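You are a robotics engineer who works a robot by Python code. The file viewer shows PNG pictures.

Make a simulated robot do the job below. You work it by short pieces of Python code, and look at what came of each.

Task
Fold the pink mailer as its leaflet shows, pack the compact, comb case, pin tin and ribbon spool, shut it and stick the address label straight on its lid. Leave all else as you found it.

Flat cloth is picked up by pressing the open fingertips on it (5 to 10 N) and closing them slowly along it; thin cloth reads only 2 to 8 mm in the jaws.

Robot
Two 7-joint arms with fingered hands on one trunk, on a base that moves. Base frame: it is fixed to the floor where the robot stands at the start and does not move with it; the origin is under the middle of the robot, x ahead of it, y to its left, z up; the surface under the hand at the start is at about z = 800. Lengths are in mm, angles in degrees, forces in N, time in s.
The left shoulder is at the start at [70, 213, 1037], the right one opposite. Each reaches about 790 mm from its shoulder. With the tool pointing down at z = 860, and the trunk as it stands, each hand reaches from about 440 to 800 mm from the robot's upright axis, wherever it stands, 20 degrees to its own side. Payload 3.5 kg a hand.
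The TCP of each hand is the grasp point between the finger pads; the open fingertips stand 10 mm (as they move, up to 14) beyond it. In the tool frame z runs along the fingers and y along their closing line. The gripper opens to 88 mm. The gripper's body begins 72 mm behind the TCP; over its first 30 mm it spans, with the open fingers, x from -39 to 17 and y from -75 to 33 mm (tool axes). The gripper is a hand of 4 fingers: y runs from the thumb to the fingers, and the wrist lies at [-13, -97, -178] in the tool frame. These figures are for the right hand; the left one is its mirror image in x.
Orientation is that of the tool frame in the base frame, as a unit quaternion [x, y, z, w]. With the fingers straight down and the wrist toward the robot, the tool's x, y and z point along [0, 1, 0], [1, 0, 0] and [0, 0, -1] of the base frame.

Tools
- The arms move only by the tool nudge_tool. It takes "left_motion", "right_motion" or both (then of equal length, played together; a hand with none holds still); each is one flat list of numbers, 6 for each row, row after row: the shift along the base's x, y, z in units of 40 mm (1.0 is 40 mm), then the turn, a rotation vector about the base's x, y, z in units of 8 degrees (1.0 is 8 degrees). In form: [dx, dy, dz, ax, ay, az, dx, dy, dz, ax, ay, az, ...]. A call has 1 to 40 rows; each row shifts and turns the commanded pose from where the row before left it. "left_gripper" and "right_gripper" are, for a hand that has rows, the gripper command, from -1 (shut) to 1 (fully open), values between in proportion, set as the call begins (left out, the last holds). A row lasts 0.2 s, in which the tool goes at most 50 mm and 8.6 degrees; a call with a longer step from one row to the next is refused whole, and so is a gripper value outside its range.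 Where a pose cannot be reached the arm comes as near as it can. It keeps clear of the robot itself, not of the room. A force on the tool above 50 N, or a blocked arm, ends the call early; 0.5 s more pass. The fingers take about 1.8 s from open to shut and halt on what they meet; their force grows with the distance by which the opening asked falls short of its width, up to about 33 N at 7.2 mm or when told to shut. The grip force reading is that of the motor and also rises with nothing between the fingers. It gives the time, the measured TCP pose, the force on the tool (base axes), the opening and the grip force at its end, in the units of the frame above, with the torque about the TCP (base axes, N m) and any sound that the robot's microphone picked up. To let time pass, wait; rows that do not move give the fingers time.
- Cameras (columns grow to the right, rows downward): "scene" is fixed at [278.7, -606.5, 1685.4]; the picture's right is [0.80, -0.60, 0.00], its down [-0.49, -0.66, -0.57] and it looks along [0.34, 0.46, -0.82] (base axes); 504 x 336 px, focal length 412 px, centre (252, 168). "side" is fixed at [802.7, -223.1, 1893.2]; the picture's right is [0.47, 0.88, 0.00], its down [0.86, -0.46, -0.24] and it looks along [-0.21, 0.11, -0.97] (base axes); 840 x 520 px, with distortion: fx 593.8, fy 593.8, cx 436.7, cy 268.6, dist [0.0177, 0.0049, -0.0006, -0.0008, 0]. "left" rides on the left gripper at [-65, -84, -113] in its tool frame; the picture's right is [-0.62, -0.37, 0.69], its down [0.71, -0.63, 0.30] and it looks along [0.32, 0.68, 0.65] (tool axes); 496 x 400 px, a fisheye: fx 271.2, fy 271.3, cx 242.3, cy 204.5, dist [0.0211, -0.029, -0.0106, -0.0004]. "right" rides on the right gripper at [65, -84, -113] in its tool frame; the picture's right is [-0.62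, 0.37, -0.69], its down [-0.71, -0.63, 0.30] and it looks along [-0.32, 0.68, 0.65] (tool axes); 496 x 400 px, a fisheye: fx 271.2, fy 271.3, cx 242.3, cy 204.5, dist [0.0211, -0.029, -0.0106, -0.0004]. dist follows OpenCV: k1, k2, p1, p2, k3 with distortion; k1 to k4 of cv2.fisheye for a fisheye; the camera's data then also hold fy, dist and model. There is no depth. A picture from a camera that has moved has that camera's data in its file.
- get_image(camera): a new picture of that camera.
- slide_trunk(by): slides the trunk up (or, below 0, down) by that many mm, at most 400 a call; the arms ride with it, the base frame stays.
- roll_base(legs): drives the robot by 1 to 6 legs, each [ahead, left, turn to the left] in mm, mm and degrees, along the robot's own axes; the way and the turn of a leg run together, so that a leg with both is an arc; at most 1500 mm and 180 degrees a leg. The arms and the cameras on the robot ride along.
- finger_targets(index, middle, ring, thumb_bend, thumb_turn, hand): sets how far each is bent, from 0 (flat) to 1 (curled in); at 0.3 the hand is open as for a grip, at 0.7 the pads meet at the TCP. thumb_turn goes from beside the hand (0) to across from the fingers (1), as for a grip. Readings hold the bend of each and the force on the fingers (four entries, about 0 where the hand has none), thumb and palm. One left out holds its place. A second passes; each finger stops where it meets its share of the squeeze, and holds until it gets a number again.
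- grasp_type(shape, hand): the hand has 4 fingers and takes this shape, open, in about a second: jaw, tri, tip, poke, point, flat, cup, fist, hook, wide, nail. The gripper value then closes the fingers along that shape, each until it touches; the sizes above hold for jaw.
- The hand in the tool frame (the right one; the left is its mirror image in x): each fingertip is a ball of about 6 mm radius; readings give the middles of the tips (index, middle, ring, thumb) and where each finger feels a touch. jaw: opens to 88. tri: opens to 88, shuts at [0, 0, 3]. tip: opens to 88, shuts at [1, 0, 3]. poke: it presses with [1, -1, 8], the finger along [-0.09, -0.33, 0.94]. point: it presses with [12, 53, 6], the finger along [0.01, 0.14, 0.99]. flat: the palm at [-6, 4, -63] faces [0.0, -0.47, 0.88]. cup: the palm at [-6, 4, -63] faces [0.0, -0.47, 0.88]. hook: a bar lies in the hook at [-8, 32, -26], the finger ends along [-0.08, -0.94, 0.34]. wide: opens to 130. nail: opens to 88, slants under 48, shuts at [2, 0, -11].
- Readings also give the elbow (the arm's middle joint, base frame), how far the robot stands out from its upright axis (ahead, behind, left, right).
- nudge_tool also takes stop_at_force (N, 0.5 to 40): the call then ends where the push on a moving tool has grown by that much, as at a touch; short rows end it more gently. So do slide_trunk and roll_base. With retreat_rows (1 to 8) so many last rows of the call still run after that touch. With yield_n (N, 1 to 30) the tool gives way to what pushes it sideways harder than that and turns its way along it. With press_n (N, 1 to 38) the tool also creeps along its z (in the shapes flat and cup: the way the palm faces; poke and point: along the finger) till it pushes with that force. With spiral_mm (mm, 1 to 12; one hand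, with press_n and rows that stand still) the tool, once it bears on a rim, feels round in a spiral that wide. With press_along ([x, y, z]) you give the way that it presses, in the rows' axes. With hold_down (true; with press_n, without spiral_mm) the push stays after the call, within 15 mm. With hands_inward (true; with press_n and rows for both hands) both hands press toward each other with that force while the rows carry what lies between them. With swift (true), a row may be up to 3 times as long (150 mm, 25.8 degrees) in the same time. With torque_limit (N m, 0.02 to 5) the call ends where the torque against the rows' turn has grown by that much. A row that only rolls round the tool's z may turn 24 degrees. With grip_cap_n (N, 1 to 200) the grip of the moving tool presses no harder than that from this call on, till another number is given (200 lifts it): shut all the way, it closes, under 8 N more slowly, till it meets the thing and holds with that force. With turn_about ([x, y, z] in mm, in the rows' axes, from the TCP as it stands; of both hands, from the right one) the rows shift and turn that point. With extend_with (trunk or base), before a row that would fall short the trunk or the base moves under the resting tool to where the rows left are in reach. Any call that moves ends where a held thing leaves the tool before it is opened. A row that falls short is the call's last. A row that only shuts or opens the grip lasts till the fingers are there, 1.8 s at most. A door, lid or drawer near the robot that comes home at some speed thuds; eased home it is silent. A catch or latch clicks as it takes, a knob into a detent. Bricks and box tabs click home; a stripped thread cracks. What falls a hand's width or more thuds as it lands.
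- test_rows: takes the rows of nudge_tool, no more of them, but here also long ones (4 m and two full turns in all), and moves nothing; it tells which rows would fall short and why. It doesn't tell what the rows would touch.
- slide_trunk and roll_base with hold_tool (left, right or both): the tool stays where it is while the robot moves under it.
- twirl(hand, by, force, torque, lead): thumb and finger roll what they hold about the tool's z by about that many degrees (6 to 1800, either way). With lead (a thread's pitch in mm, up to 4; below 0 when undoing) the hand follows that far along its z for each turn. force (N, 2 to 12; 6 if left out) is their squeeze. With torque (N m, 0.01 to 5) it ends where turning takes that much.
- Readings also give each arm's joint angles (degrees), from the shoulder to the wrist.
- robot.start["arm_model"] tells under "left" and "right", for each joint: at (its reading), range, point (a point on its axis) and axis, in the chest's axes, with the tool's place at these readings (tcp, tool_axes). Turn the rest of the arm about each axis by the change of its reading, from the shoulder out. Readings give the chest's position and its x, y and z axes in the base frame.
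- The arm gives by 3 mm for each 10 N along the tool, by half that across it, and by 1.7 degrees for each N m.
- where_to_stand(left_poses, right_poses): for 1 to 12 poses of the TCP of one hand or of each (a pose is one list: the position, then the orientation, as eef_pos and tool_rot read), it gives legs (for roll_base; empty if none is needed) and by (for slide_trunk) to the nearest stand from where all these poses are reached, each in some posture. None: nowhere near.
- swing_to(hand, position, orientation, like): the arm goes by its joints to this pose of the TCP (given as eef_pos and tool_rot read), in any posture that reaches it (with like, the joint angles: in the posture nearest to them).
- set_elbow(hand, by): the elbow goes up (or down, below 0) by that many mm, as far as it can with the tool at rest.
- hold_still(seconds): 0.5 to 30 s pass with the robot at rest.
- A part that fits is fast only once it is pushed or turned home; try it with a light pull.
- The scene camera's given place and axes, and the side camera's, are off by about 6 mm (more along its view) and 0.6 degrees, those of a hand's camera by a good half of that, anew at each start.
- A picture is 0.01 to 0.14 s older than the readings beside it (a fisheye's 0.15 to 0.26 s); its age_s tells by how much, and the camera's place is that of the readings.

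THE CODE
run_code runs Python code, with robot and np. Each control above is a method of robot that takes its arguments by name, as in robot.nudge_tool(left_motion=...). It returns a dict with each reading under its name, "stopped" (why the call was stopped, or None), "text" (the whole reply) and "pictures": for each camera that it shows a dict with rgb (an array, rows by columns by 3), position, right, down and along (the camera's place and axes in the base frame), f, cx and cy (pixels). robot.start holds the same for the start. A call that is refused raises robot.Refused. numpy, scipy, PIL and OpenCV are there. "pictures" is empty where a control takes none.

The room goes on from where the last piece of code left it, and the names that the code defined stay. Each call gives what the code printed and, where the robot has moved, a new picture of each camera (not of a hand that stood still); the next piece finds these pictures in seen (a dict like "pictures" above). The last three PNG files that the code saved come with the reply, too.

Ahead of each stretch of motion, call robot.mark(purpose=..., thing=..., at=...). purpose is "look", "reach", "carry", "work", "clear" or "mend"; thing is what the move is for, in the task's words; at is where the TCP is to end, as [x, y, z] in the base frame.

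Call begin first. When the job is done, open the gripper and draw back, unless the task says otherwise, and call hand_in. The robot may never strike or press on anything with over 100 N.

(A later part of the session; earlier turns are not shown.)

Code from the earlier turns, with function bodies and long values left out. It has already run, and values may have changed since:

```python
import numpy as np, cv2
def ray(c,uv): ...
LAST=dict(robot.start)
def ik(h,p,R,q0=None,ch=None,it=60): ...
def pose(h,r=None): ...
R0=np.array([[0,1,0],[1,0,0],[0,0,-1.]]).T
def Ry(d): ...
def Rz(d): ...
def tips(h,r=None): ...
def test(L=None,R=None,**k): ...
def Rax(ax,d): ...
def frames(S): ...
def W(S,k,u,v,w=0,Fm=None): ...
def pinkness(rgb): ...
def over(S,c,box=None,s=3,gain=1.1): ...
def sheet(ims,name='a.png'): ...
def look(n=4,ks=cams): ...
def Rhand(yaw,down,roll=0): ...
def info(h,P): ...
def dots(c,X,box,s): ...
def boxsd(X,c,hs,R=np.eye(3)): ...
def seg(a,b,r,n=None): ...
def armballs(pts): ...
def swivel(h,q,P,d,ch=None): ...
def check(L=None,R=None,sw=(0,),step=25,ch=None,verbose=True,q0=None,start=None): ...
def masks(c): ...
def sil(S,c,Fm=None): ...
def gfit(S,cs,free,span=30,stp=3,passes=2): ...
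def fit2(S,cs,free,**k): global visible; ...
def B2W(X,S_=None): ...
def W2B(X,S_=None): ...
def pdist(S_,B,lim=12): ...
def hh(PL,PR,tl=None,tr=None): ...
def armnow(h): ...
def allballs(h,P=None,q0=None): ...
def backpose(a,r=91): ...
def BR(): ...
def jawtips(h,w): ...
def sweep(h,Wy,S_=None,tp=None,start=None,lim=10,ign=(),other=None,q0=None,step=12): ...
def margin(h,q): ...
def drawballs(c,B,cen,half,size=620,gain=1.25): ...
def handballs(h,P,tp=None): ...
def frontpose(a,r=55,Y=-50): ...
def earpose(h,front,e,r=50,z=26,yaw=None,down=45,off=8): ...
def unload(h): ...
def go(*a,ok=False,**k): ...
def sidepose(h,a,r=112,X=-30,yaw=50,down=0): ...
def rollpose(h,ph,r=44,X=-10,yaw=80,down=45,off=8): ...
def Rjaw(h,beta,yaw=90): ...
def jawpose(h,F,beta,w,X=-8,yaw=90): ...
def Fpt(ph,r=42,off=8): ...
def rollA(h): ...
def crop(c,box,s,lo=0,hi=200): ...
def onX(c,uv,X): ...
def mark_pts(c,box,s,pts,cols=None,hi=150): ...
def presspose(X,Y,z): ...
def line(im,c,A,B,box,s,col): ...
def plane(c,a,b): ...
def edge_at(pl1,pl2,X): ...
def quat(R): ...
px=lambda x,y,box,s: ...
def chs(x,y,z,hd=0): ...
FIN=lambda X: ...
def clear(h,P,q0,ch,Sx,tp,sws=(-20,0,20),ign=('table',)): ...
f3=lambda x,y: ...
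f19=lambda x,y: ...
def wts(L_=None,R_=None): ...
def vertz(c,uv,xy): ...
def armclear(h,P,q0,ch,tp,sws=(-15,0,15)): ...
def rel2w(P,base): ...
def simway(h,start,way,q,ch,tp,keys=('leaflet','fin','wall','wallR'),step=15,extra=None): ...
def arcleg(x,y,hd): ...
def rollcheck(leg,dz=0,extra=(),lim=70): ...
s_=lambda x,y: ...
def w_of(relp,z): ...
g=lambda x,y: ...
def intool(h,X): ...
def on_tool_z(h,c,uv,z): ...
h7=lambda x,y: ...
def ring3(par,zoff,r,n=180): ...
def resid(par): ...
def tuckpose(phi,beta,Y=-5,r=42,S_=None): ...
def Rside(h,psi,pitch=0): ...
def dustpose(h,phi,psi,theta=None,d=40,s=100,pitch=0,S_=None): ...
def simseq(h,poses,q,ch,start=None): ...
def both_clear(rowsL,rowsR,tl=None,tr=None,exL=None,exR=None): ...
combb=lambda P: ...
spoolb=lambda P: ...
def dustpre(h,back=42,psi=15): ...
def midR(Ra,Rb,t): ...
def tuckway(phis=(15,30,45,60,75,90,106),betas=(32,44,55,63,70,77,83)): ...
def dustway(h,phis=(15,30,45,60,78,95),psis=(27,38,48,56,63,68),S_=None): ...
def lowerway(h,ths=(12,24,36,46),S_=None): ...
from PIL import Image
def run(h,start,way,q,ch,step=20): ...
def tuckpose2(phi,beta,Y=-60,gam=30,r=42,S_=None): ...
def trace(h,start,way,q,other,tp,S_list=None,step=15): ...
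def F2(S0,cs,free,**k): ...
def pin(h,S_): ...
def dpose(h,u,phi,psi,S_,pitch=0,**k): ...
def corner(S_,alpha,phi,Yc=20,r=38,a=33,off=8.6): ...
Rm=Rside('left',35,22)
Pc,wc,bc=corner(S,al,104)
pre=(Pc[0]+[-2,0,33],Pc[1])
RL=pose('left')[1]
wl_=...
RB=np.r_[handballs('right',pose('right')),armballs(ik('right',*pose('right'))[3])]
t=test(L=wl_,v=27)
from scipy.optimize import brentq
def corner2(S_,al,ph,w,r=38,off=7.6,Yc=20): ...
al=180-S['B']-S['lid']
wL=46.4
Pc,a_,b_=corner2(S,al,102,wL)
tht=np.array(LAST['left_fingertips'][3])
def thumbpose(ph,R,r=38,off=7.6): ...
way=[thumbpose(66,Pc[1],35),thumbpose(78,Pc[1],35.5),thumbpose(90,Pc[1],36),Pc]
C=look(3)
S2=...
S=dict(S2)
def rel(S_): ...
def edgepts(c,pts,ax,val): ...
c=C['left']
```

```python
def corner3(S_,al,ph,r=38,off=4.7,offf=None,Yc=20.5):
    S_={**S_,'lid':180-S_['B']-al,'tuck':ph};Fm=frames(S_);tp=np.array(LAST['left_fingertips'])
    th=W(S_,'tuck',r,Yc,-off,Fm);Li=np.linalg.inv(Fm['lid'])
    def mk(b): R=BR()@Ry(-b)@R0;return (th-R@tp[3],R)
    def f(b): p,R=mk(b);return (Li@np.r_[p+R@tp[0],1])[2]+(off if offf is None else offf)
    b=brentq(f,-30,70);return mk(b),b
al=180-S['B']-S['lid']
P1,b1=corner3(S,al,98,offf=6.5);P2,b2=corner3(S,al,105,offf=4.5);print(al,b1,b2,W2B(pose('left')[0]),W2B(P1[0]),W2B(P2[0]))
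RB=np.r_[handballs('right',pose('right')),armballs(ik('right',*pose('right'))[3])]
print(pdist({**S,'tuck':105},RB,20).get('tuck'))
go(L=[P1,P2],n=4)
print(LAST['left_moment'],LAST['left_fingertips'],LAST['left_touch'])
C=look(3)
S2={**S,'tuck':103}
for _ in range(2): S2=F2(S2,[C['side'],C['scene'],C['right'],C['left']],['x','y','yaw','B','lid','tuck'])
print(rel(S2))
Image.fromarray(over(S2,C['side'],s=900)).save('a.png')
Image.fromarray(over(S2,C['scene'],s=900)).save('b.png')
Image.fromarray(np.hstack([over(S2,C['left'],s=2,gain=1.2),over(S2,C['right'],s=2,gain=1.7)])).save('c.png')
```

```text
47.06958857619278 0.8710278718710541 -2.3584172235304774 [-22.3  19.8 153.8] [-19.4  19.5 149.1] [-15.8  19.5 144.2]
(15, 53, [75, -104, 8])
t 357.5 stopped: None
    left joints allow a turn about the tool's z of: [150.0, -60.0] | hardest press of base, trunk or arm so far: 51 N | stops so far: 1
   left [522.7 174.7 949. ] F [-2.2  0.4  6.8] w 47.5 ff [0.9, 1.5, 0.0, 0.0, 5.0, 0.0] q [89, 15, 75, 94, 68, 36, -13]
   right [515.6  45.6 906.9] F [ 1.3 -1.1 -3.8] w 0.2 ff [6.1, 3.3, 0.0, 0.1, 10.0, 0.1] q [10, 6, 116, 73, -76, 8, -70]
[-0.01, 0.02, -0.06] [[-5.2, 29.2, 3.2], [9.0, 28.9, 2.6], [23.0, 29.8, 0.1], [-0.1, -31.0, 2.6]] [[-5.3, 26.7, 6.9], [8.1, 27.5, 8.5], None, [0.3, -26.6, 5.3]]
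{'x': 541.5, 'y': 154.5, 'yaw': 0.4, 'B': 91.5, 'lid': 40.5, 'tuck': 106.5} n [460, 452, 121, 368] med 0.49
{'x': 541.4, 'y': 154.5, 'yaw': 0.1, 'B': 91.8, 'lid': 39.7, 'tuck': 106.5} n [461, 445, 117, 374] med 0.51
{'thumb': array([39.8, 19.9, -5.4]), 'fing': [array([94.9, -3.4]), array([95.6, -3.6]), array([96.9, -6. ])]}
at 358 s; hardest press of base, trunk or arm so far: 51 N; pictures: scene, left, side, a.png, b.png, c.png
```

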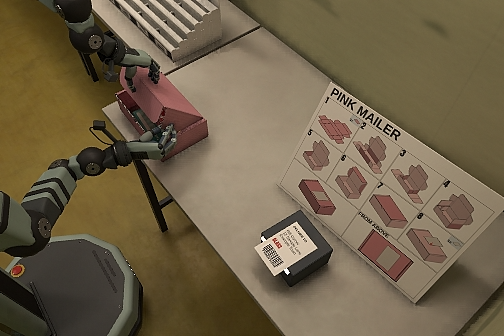

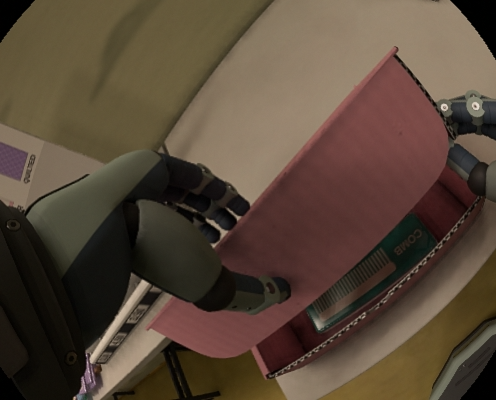

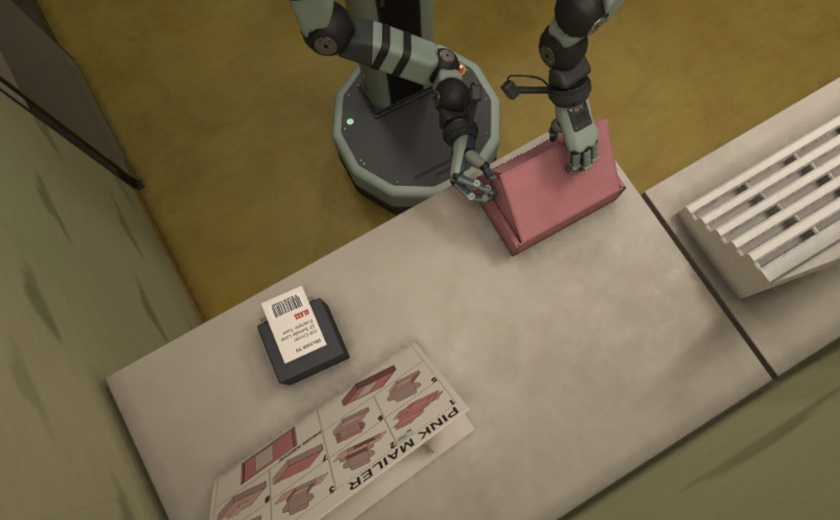

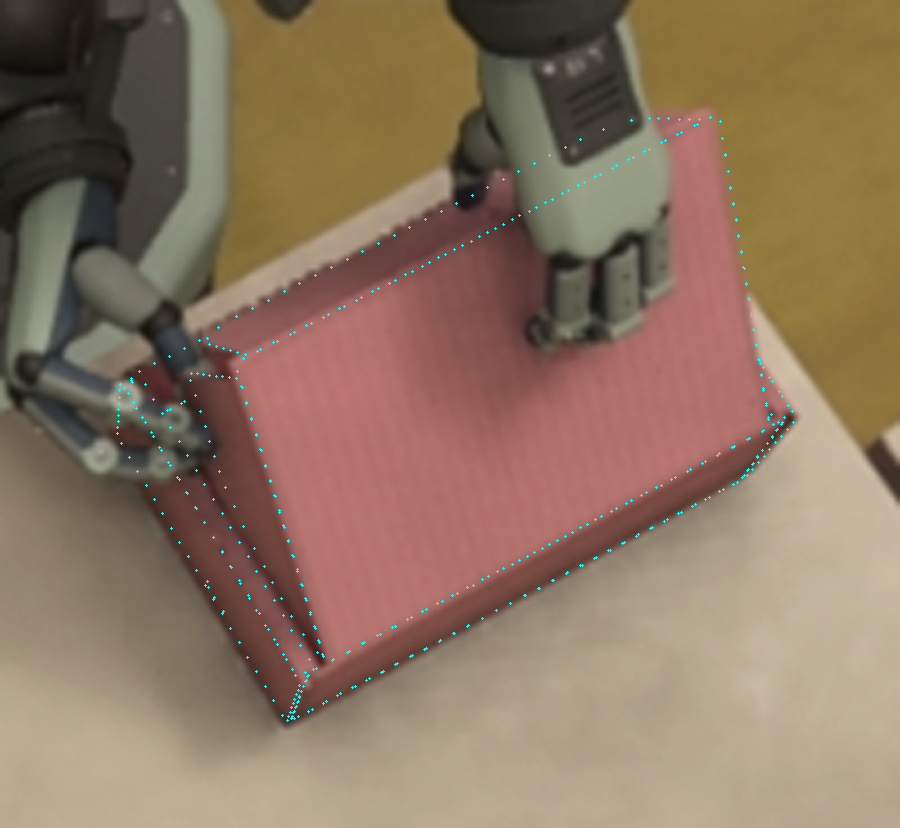

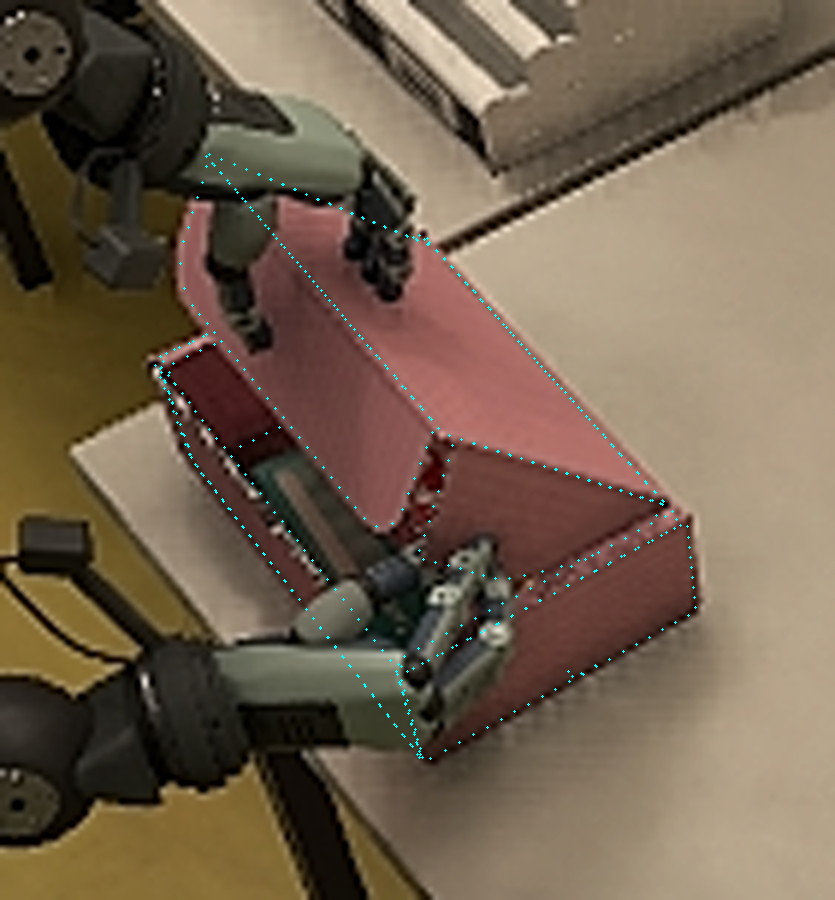

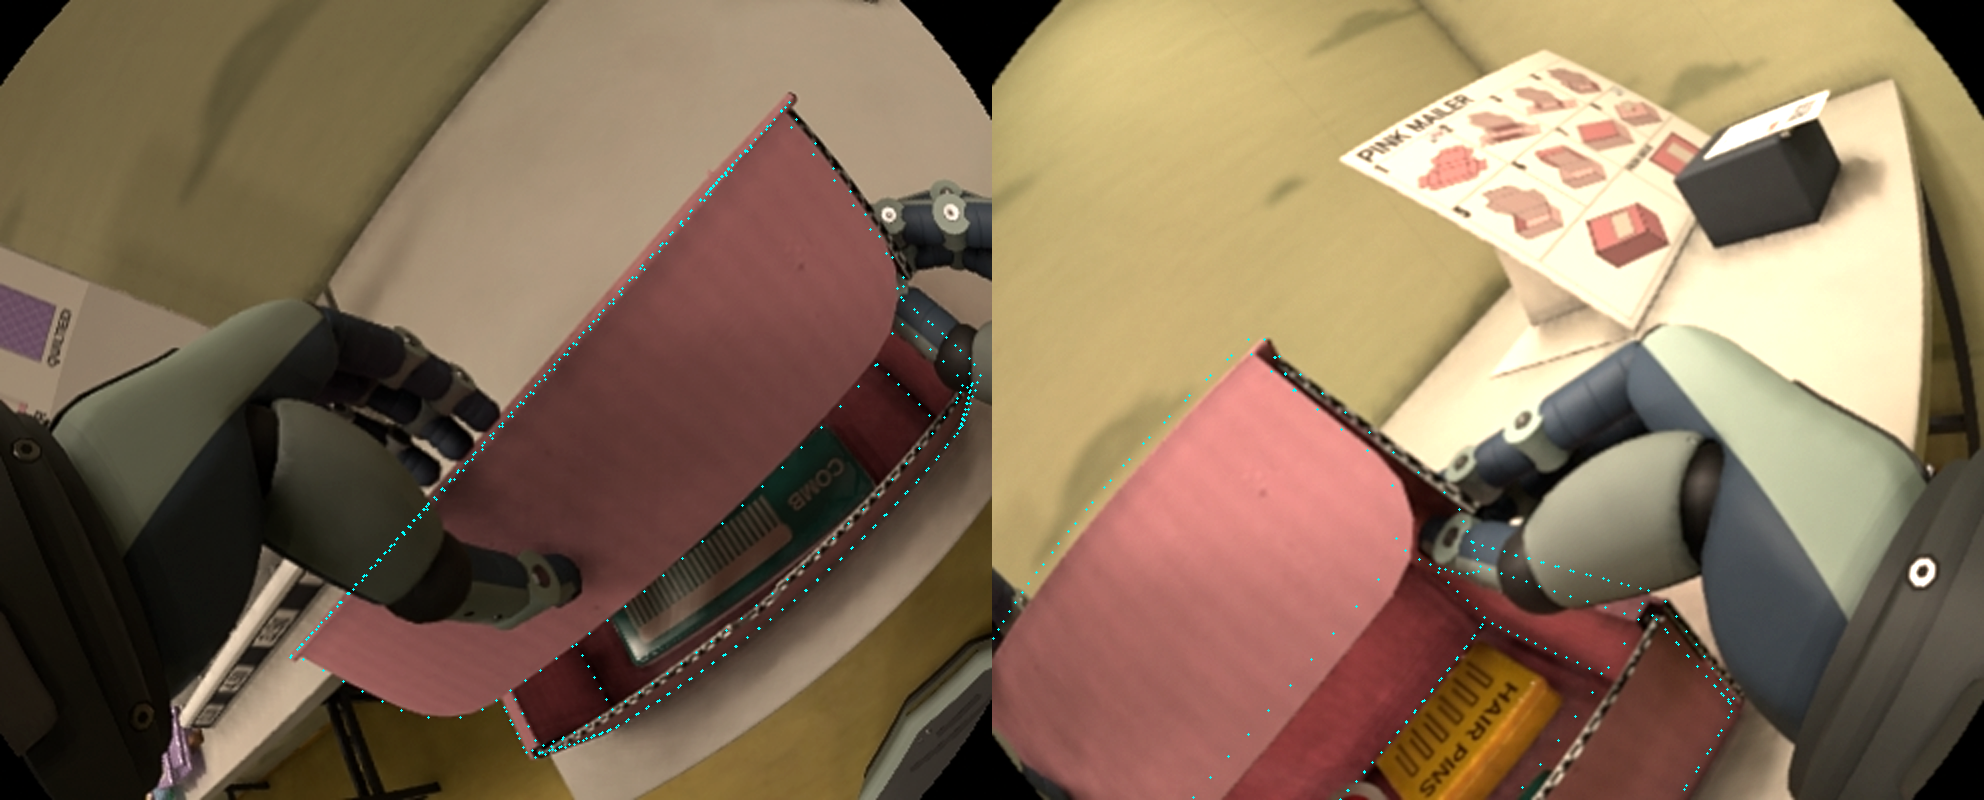

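```python
S3=F2({**S,'tuck':104},[C['side'],C['scene'],C['right']],['x','y','yaw','B','lid','tuck']);print(rel(S3))
pR,RR=pose('right')
r1=(pR-RR[:,2]*36+[0,-2,1],RR);r2=(pR+[-62,-52,3],Rz(4)@RR)
LB=np.r_[handballs('left',pose('left')),armballs(ik('left',*pose('left'))[3])]
sweep('right',[r1,r2],S_={**S3,'lid':S3['lid']+1.5},tp=jawtips('right',24),lim=12,other=LB)
robot.mark(purpose='clear',thing='right dust flap',at=r2[0].round().tolist())
go(R=[(pR+[0,0,.5],RR)],n=1,rg=24)
go(R=[r1,r2],v=20)
print(LAST['left_moment'],LAST['left_fingertips'],LAST['left_touch'])
C=look(3)
S2=dict(S3)
for _ in range(2): S2=F2(S2,[C['side'],C['scene'],C['right']],['x','y','yaw','B','lid','tuck','dR'])
print(rel(S2))
Image.fromarray(over(S2,C['side'],s=900)).save('a.png')
Image.fromarray(over(S2,C['scene'],s=900)).save('b.png')
Image.fromarray(np.hstack([over(S2,C['left'],s=2,gain=1.2),over(S2,C['right'],s=2,gain=1.7)])).save('c.png')
```

```text
{'x': 540.0, 'y': 155.1, 'yaw': 0.3, 'B': 89.5, 'lid': 43.8, 'tuck': 104.6} n [453, 443, 153] med 0.46
{'thumb': array([36.2, 19.5, -5.2]), 'fing': [array([95.6, -5.4]), array([96.3, -5.7]), array([97.5, -8.1])]}
right q [2, 22, 112, 91, -78, 7, -69] {'dR': (0, 56, [61, 111, 5], '@0.25'), 'tuck': (9, 54, [71, -100, 7], '@0.12'), 'oR': (11, 47, [81, -28, -13], '@0.12'), 'sR': (11, 47, [-13, -28, -14], '@0.12')}
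t 359.7 stopped: None
    right joints allow a turn about the tool's z of: [80.0, -50.0] | hardest press of base, trunk or arm so far: 51 N | stops so far: 1
   left [523.8 175.2 948.2] F [-0.8  0.2  3.8] w 47.3 ff [1.2, 2.0, 0.0, 0.0, 3.4, 0.0] q [89, 14, 75, 94, 68, 36, -13]
   right [516.7  46.  907.3] F [-0.9 -0.6  0. ] w 24.5 ff [0.0, 0.1, 0.0, 0.1, 0.1, 0.0] q [10, 7, 116, 73, -76, 8, -70]
t 361.6 stopped: None
    right joints allow a turn about the tool's z of: [230.0, -160.0] | hardest press of base, trunk or arm so far: 51 N | stops so far: 1
   left [524.  175.1 947.9] F [0.  0.3 3.6] w 46.6 ff [1.7, 1.0, 0.5, 0.0, 3.7, 0.0] q [89, 14, 75, 93, 68, 36, -13]
   right [453.4  -7.3 910.1] F [0.2 0.5 0.3] w 24.9 ff [0.0, 0.0, 0.1, 0.1, 0.0, 0.0] q [-3, 20, 120, 93, -72, 3, -73]
[0.04, -0.04, -0.06] [[-4.7, 26.5, 3.8], [10.5, 28.3, 2.7], [22.8, 24.9, 0.7], [0.2, -32.2, 2.5]] [[-4.5, 23.9, 6.8], [10.4, 25.6, 9.6], [23.3, 20.8, 4.1], [-0.1, -27.4, 5.7]]
{'x': 541.2, 'y': 155.7, 'yaw': 0.4, 'B': 90.8, 'lid': 43.7, 'tuck': 106.0, 'dR': 86.2} n [501, 515, 354] med 0.49
{'x': 541.3, 'y': 155.7, 'yaw': 0.4, 'B': 90.9, 'lid': 43.7, 'tuck': 105.9, 'dR': 86.2} n [501, 511, 354] med 0.48
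{'thumb': array([33.8, 19.5, -5.2]), 'fing': [array([95. , -5.4]), array([94.6, -7.4]), array([98.5, -6.5])]}
at 362 s; hardest press of base, trunk or arm so far: 51 N; pictures: scene, right, side, a.png, b.png, c.png
```

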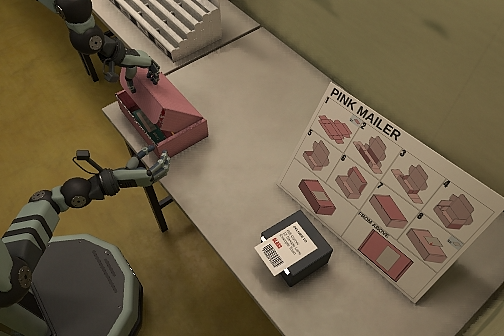

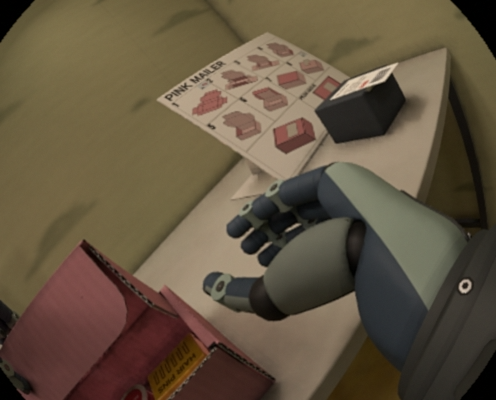

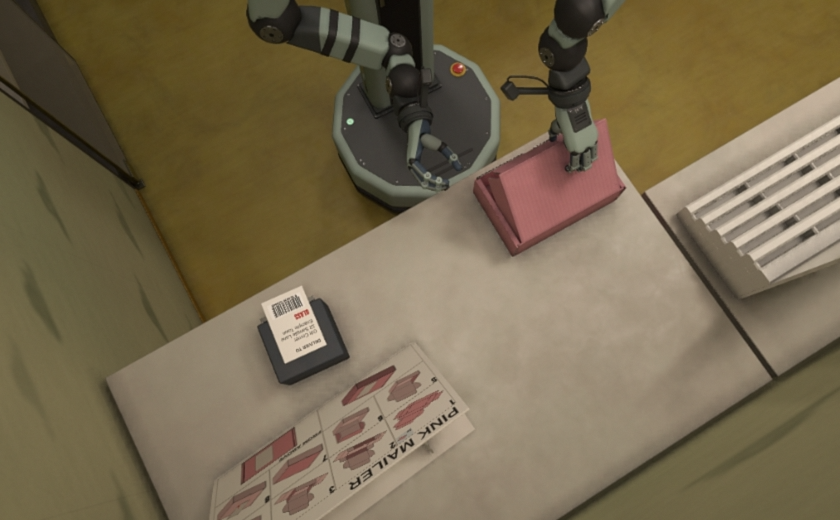

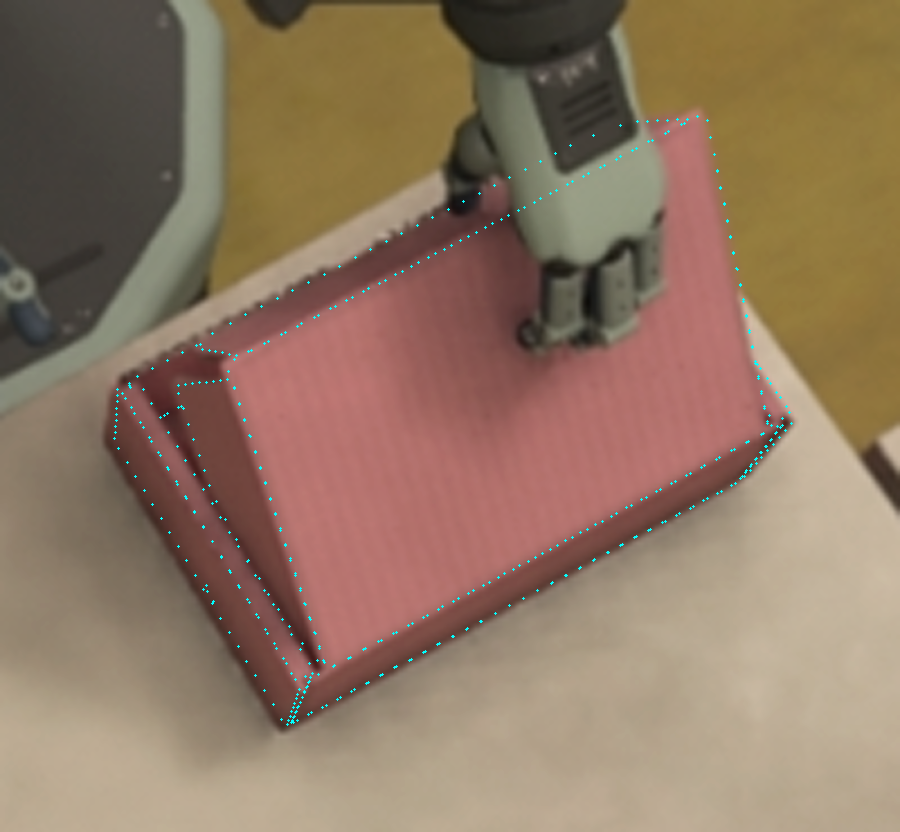

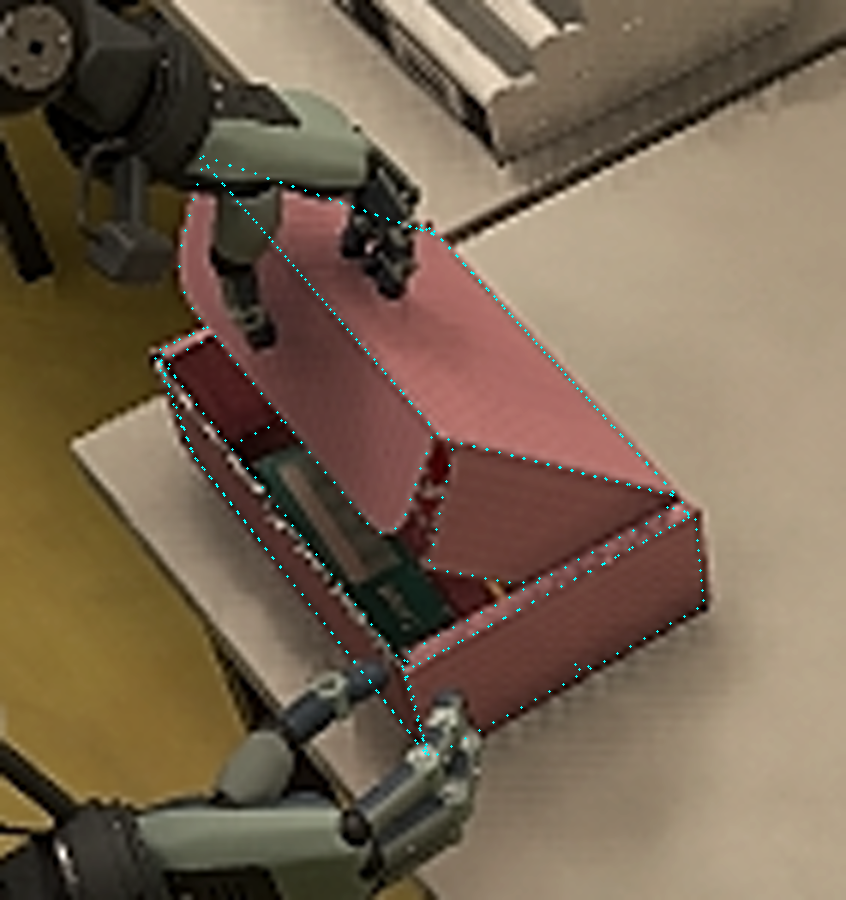

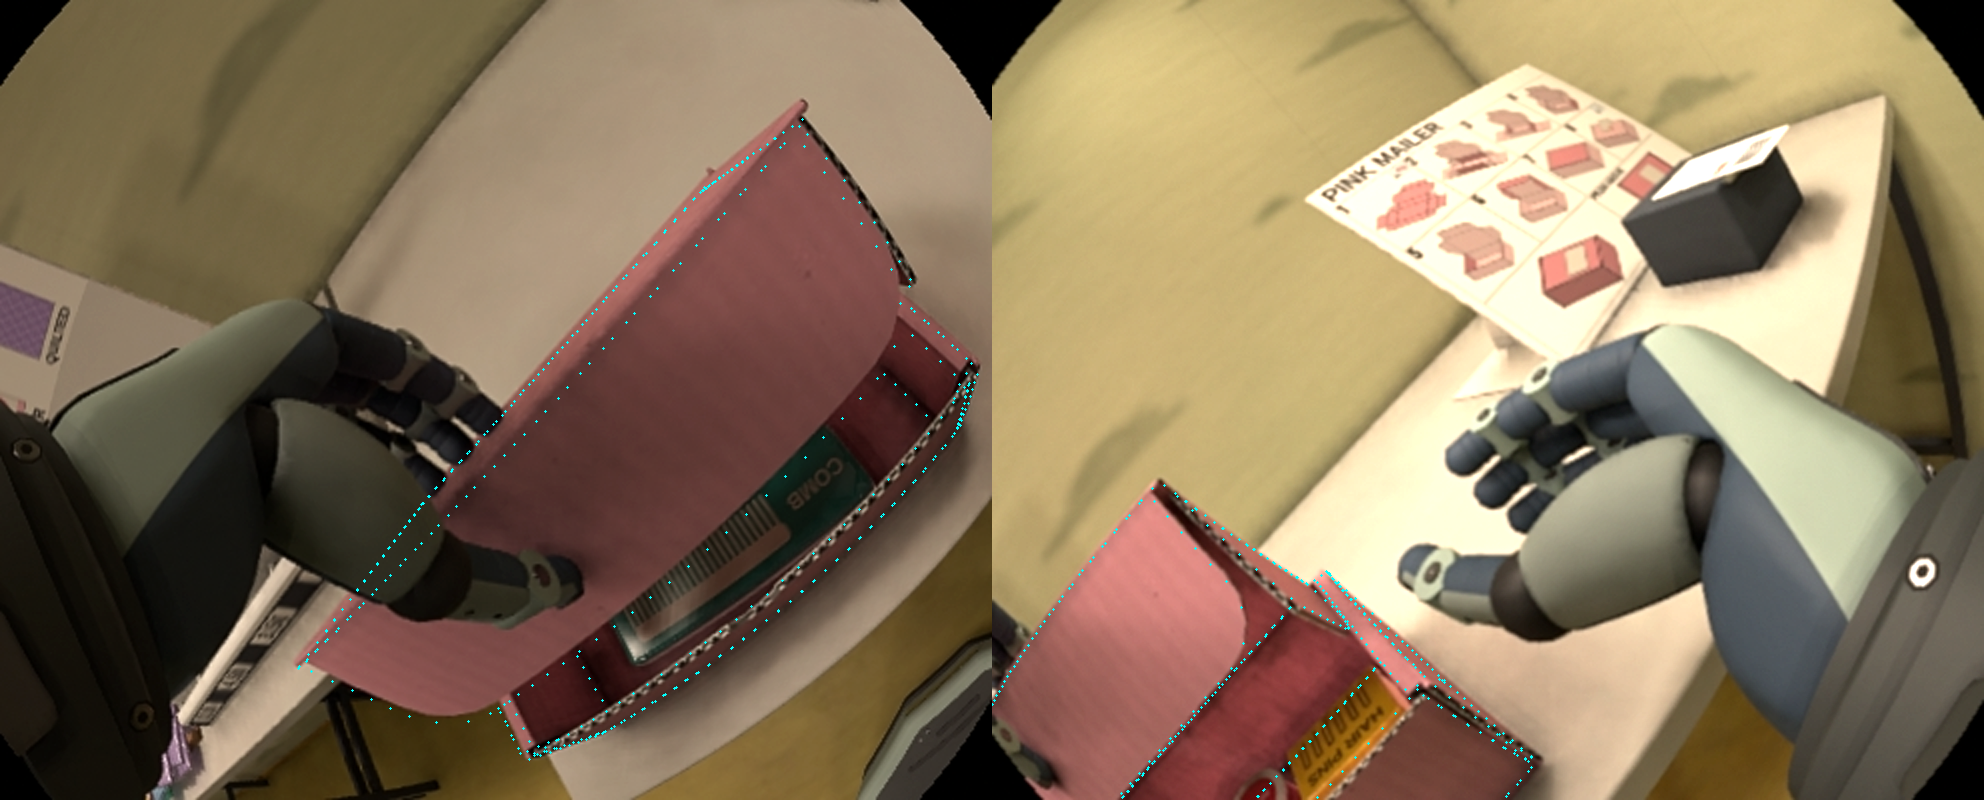

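```python
S={**S2,'B':90.2,'lid':43.8}
def about_hinge(P,deg,S_):
    H=W(S_,'lid',0,0);Rr=Rax(BR()[:,1],-deg);return (H+Rr@(P[0]-H),Rr@P[1])
PL=pose('left');way=[about_hinge(PL,d,S) for d in (6,12,17.5)]
print([W2B(p).round() for p,_ in way]);t=test(L=way,v=9,w=4);assert 'every row' in t
robot.mark(purpose='work',thing='lid and tuck flap',at=way[-1][0].round().tolist())
go(L=way,v=9,w=4)
print(LAST['left_moment'],LAST['left_fingertips'],LAST['left_touch'])
C=look(3)
S2={**S,'lid':S['lid']+17}
for _ in range(2): S2=F2(S2,[C['side'],C['scene'],C['right']],['x','y','yaw','B','lid','tuck'])
print(rel(S2),W2B(W(S2,'tuck',62,0),S2))
Image.fromarray(over(S2,C['scene'],s=900)).save('a.png')
Image.fromarray(crop(C['right'],(0,220,300,400),6,0,150)).save('b.png')
Image.fromarray(over(S2,C['left'],s=3,gain=1.4)).save('c.png')
```

```text
[array([-25.,  20., 134.]), array([-31.,  20., 124.]), array([-36.,  20., 113.])]
6 rows: every row is in reach
left fingertips at the last pose, as now bent (base frame): [[532.0, 170.0, 919.0], [533.0, 185.0, 921.0], [529.0, 198.0, 922.0], [475.0, 174.0, 905.0]]
t 363.1 stopped: None
    left joints allow a turn about the tool's z of: [180.0, -10.0] | hardest press of base, trunk or arm so far: 51 N | stops so far: 1
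   left [505.5 174.8 917.4] F [-1.9  1.1  3.9] w 46.8 ff [1.9, 1.3, 0.6, 0.0, 3.6, 0.0] q [84, 12, 66, 102, 66, 63, -1]
   right [453.6  -7.4 910.2] F [-0.6  0.5 -0.3] w 24.9 ff [0.0, 0.0, 0.0, 0.1, 0.0, 0.0] q [-2, 20, 120, 93, -72, 3, -73]
[0.02, -0.01, -0.01] [[-4.7, 26.5, 3.8], [10.5, 28.3, 2.7], [22.8, 24.9, 0.7], [0.0, -30.8, 2.9]] [[-4.6, 25.0, 6.6], [10.8, 25.8, 9.1], [23.4, 20.6, 3.4], [0.6, -26.7, 4.0]]
{'x': 541.4, 'y': 155.5, 'yaw': 0.4, 'B': 91.0, 'lid': 59.3, 'tuck': 106.0} n [464, 472, 271] med 0.5
{'x': 541.4, 'y': 155.4, 'yaw': 0.5, 'B': 91.2, 'lid': 58.8, 'tuck': 105.5} n [463, 472, 272] med 0.5
{'thumb': array([38.3, 19.5, -3.1]), 'fing': [array([94.5, -2.1]), array([94.1, -4.1]), array([97.9, -3. ])]} [-67.7  -0.   79. ]
at 363 s; hardest press of base, trunk or arm so far: 51 N; pictures: scene, left, side, a.png, b.png, c.png
```

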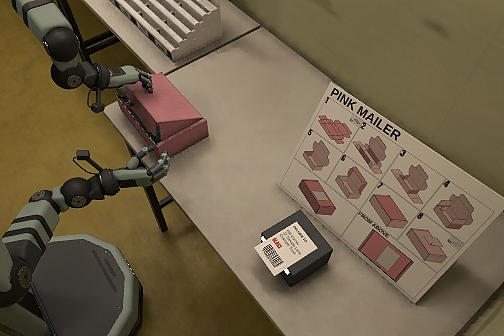

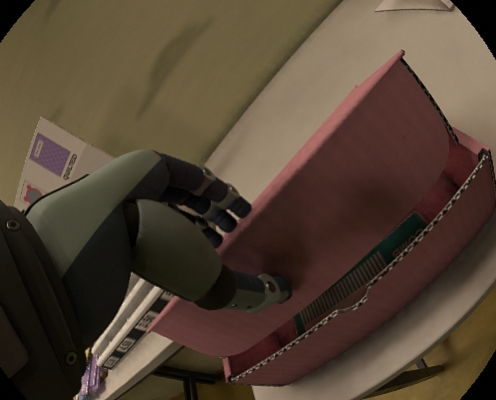

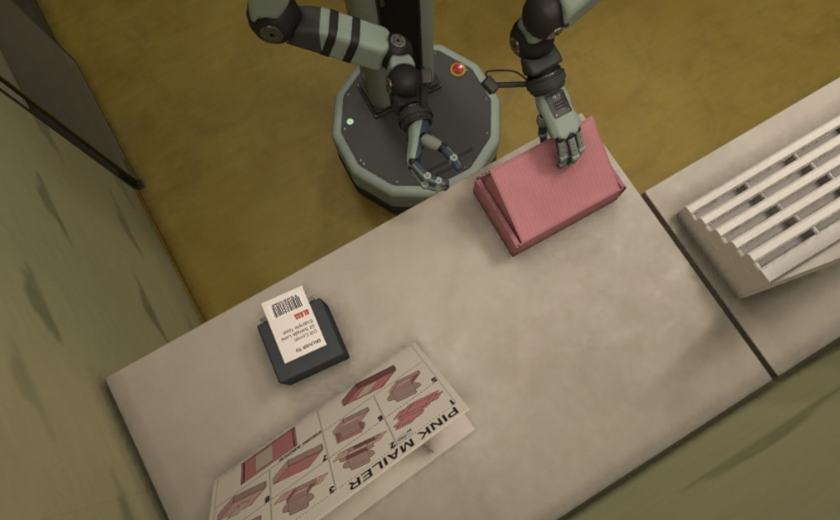

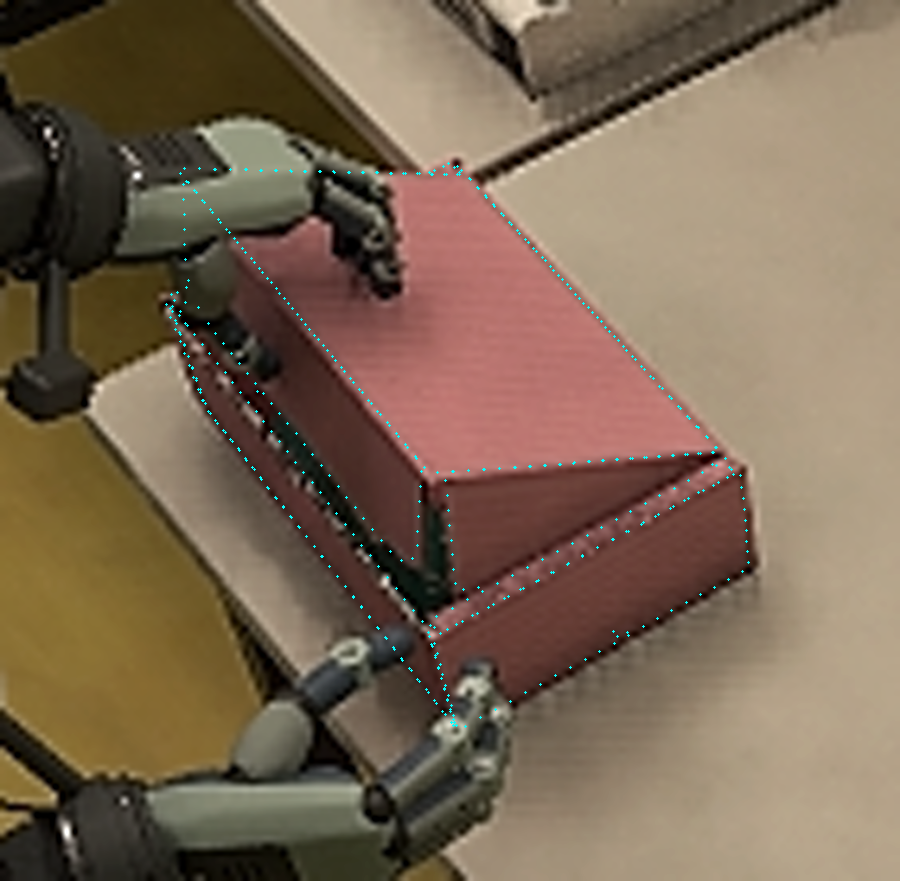

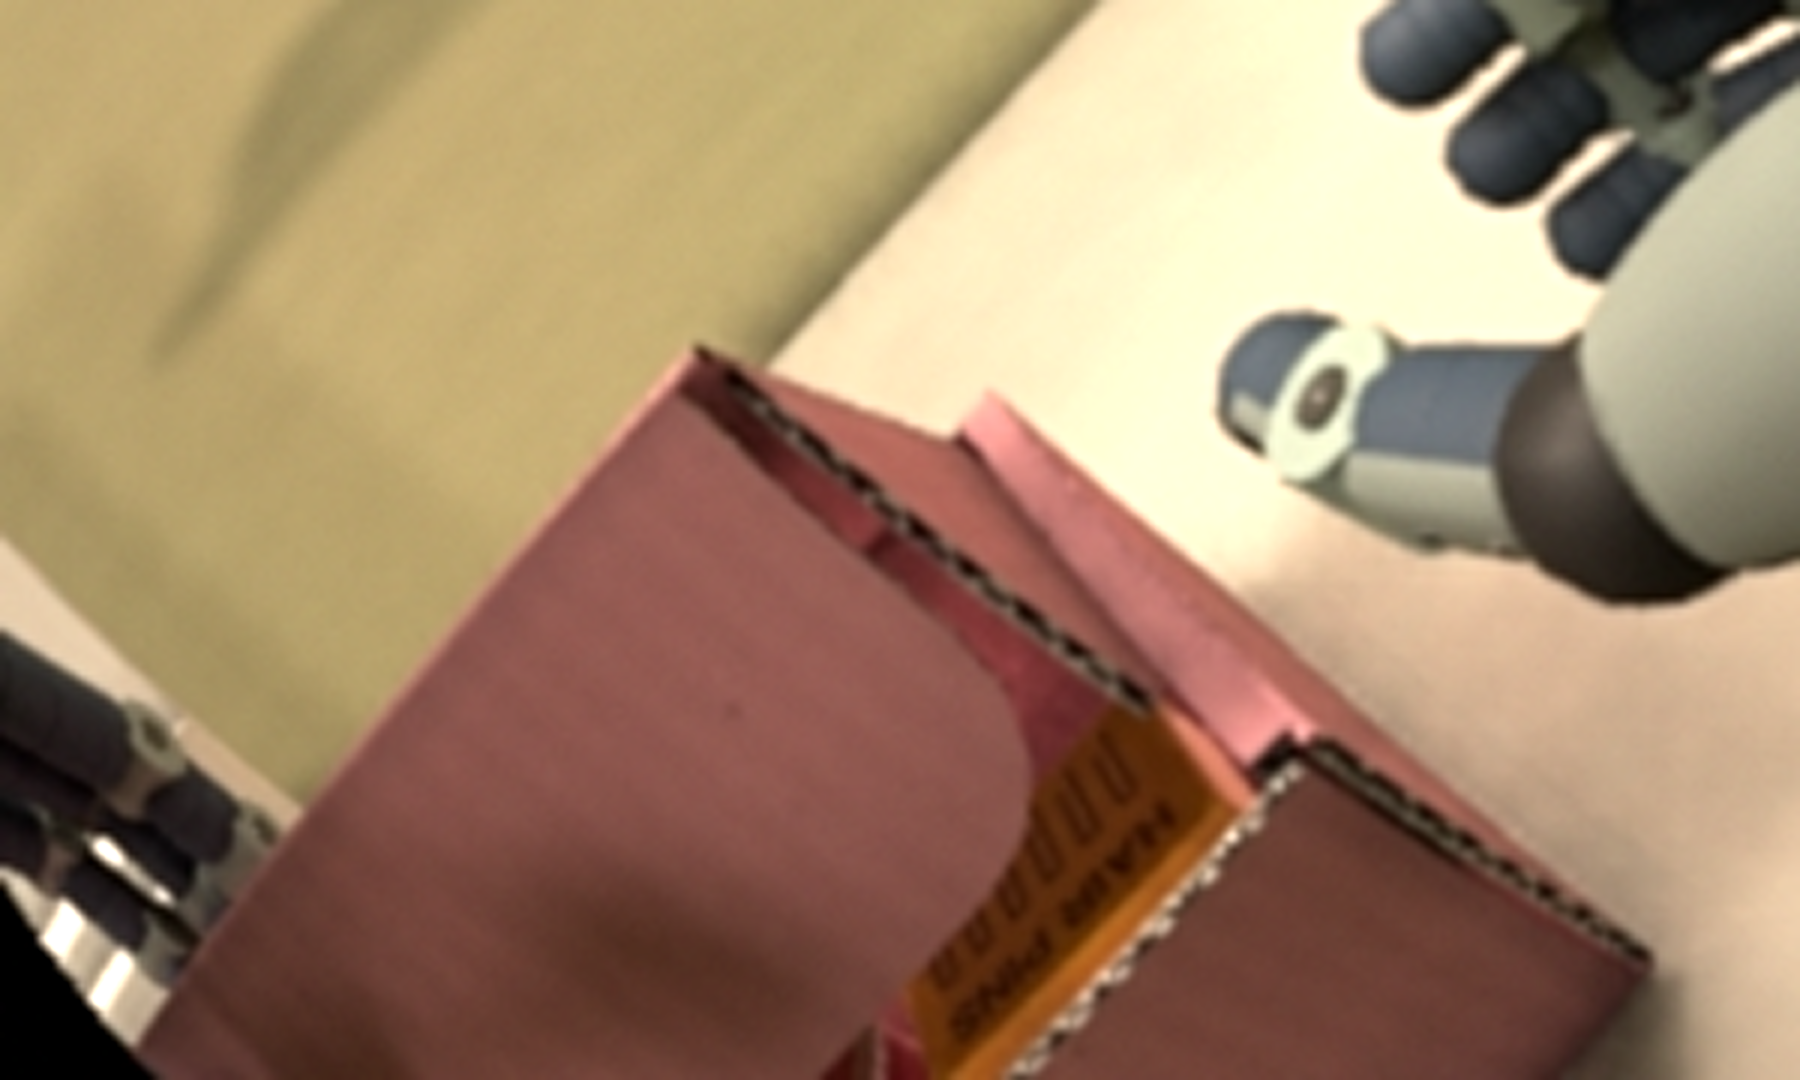

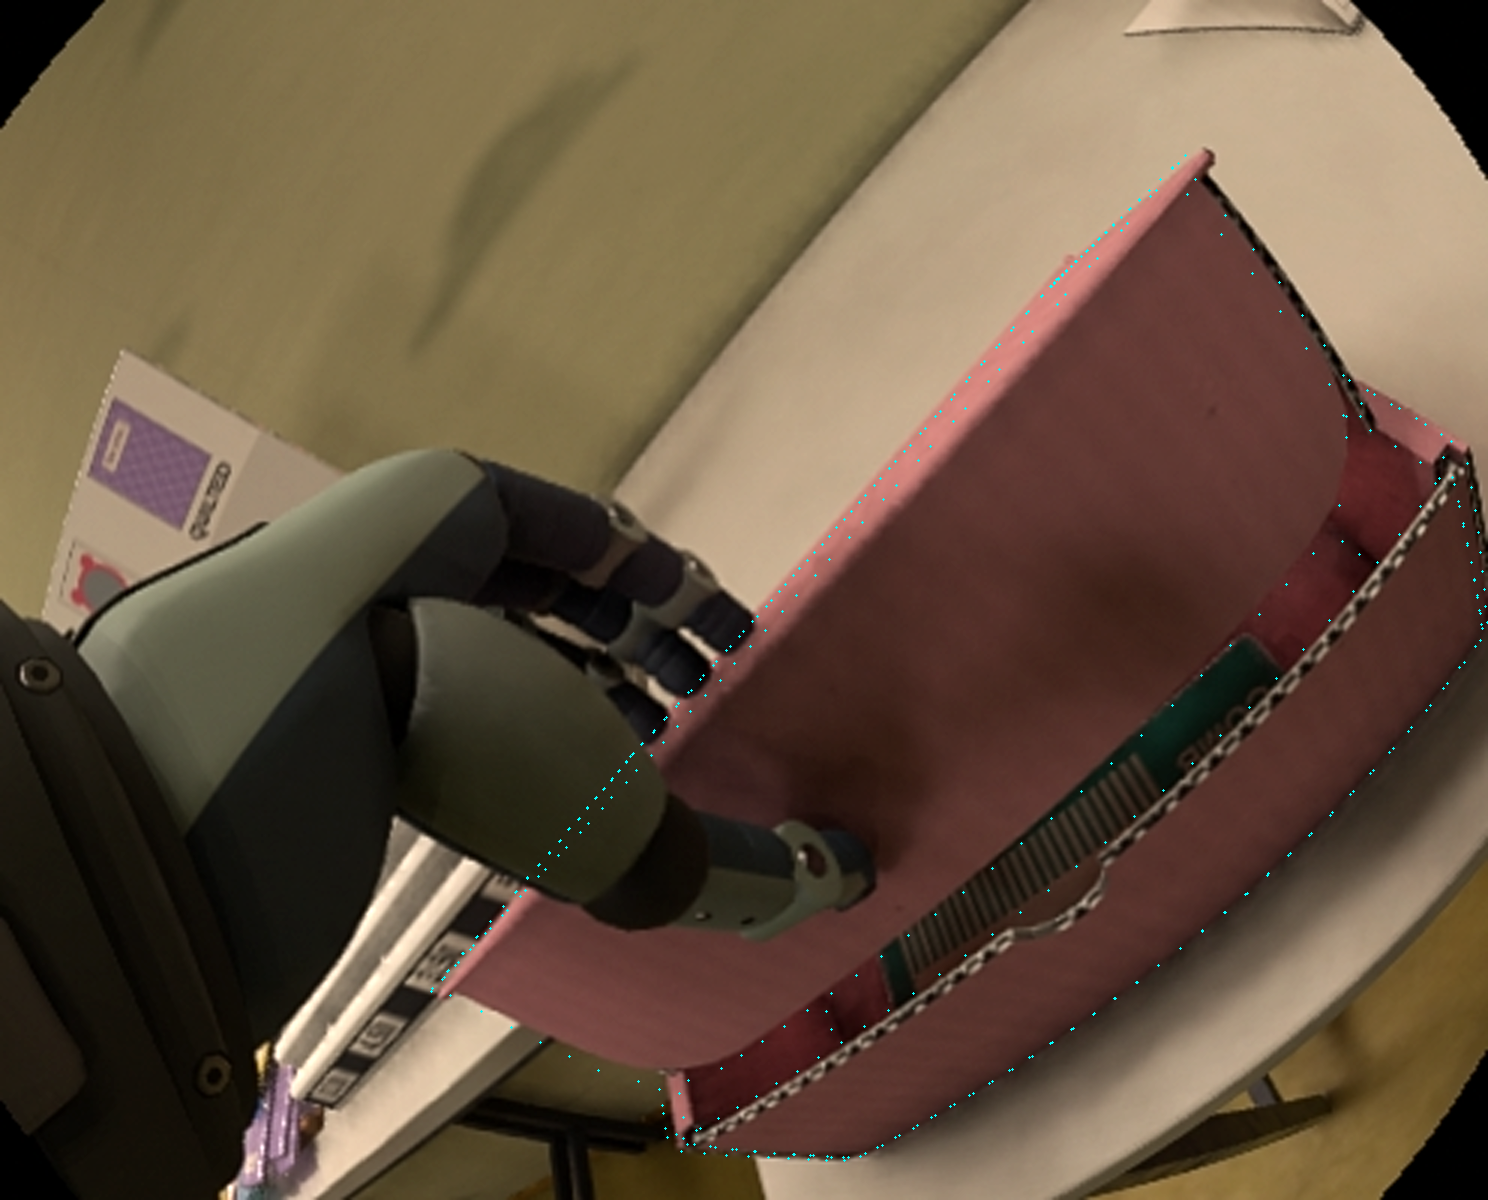

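```python
S={**S2,'B':90.2,'lid':60.5}
PL=pose('left');way=[about_hinge(PL,d,S) for d in (4.5,9)]
for d,P in zip((4.5,9),way): print(W2B(P[0]+P[1]@np.array(LAST['left_fingertips'][3])).round(1),pdist({**S,'lid':S['lid']+d},handballs('left',P),8).get('F'))
go(L=way,n=4,stop_at_force=6)
print(LAST['left_moment'],LAST['left_fingertips'],LAST['left_touch'])
C=look(3)
S2={**S,'lid':S['lid']+9}
for _ in range(2): S2=F2(S2,[C['side'],C['scene'],C['right']],['x','y','yaw','B','lid','tuck'])
print(rel(S2),W2B(W(S2,'tuck',62,0),S2))
Image.fromarray(over(S2,C['scene'],s=900)).save('a.png')
Image.fromarray(crop(C['right'],(0,220,300,400),6,0,150)).save('b.png')
Image.fromarray(over(S2,C['left'],s=3,gain=1.4)).save('c.png')
```

```text
[-67.1  19.5  91.8] None
[-68.6  19.5  80.7] (7, 56, [81, -19, 4])
t 364.5 stopped: None
    left joints allow a turn about the tool's z of: [30.0, -70.0] | hardest press of base, trunk or arm so far: 51 N | stops so far: 1
   left [499.5 173.9 898.9] F [-1.8 -0.5  3.9] w 45.2 ff [1.8, 1.3, 0.9, 0.1, 2.8, 0.0] q [79, 10, 61, 101, 64, 78, 2]
   right [453.5  -7.4 910.2] F [ 0.5 -0.2  0.7] w 24.9 ff [0.0, 0.0, 0.0, 0.0, 0.0, 0.1] q [-2, 20, 120, 93, -72, 3, -73]
[0.08, -0.04, -0.02] [[-4.8, 28.2, 3.4], [9.9, 28.6, 2.4], [22.8, 24.9, 0.7], [0.0, -30.8, 2.9]] [[-5.1, 24.7, 7.1], [12.1, 27.1, 8.4], [23.8, 22.0, 4.9], [0.0, -25.5, 5.2]]
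{'x': 542.5, 'y': 155.5, 'yaw': 0.3, 'B': 90.6, 'lid': 70.5, 'tuck': 108.7} n [473, 456, 311] med 0.48
{'x': 542.6, 'y': 155.5, 'yaw': 0.3, 'B': 90.6, 'lid': 70.5, 'tuck': 109.5} n [474, 458, 312] med 0.47
{'thumb': array([34.2, 18.3, -7.1]), 'fing': [array([95. , -5.5]), array([95.5, -6.4]), array([99.5, -5.1])]} [-62.4  -0.   51.8]
at 365 s; hardest press of base, trunk or arm so far: 51 N; pictures: scene, left, side, a.png, b.png, c.png
```

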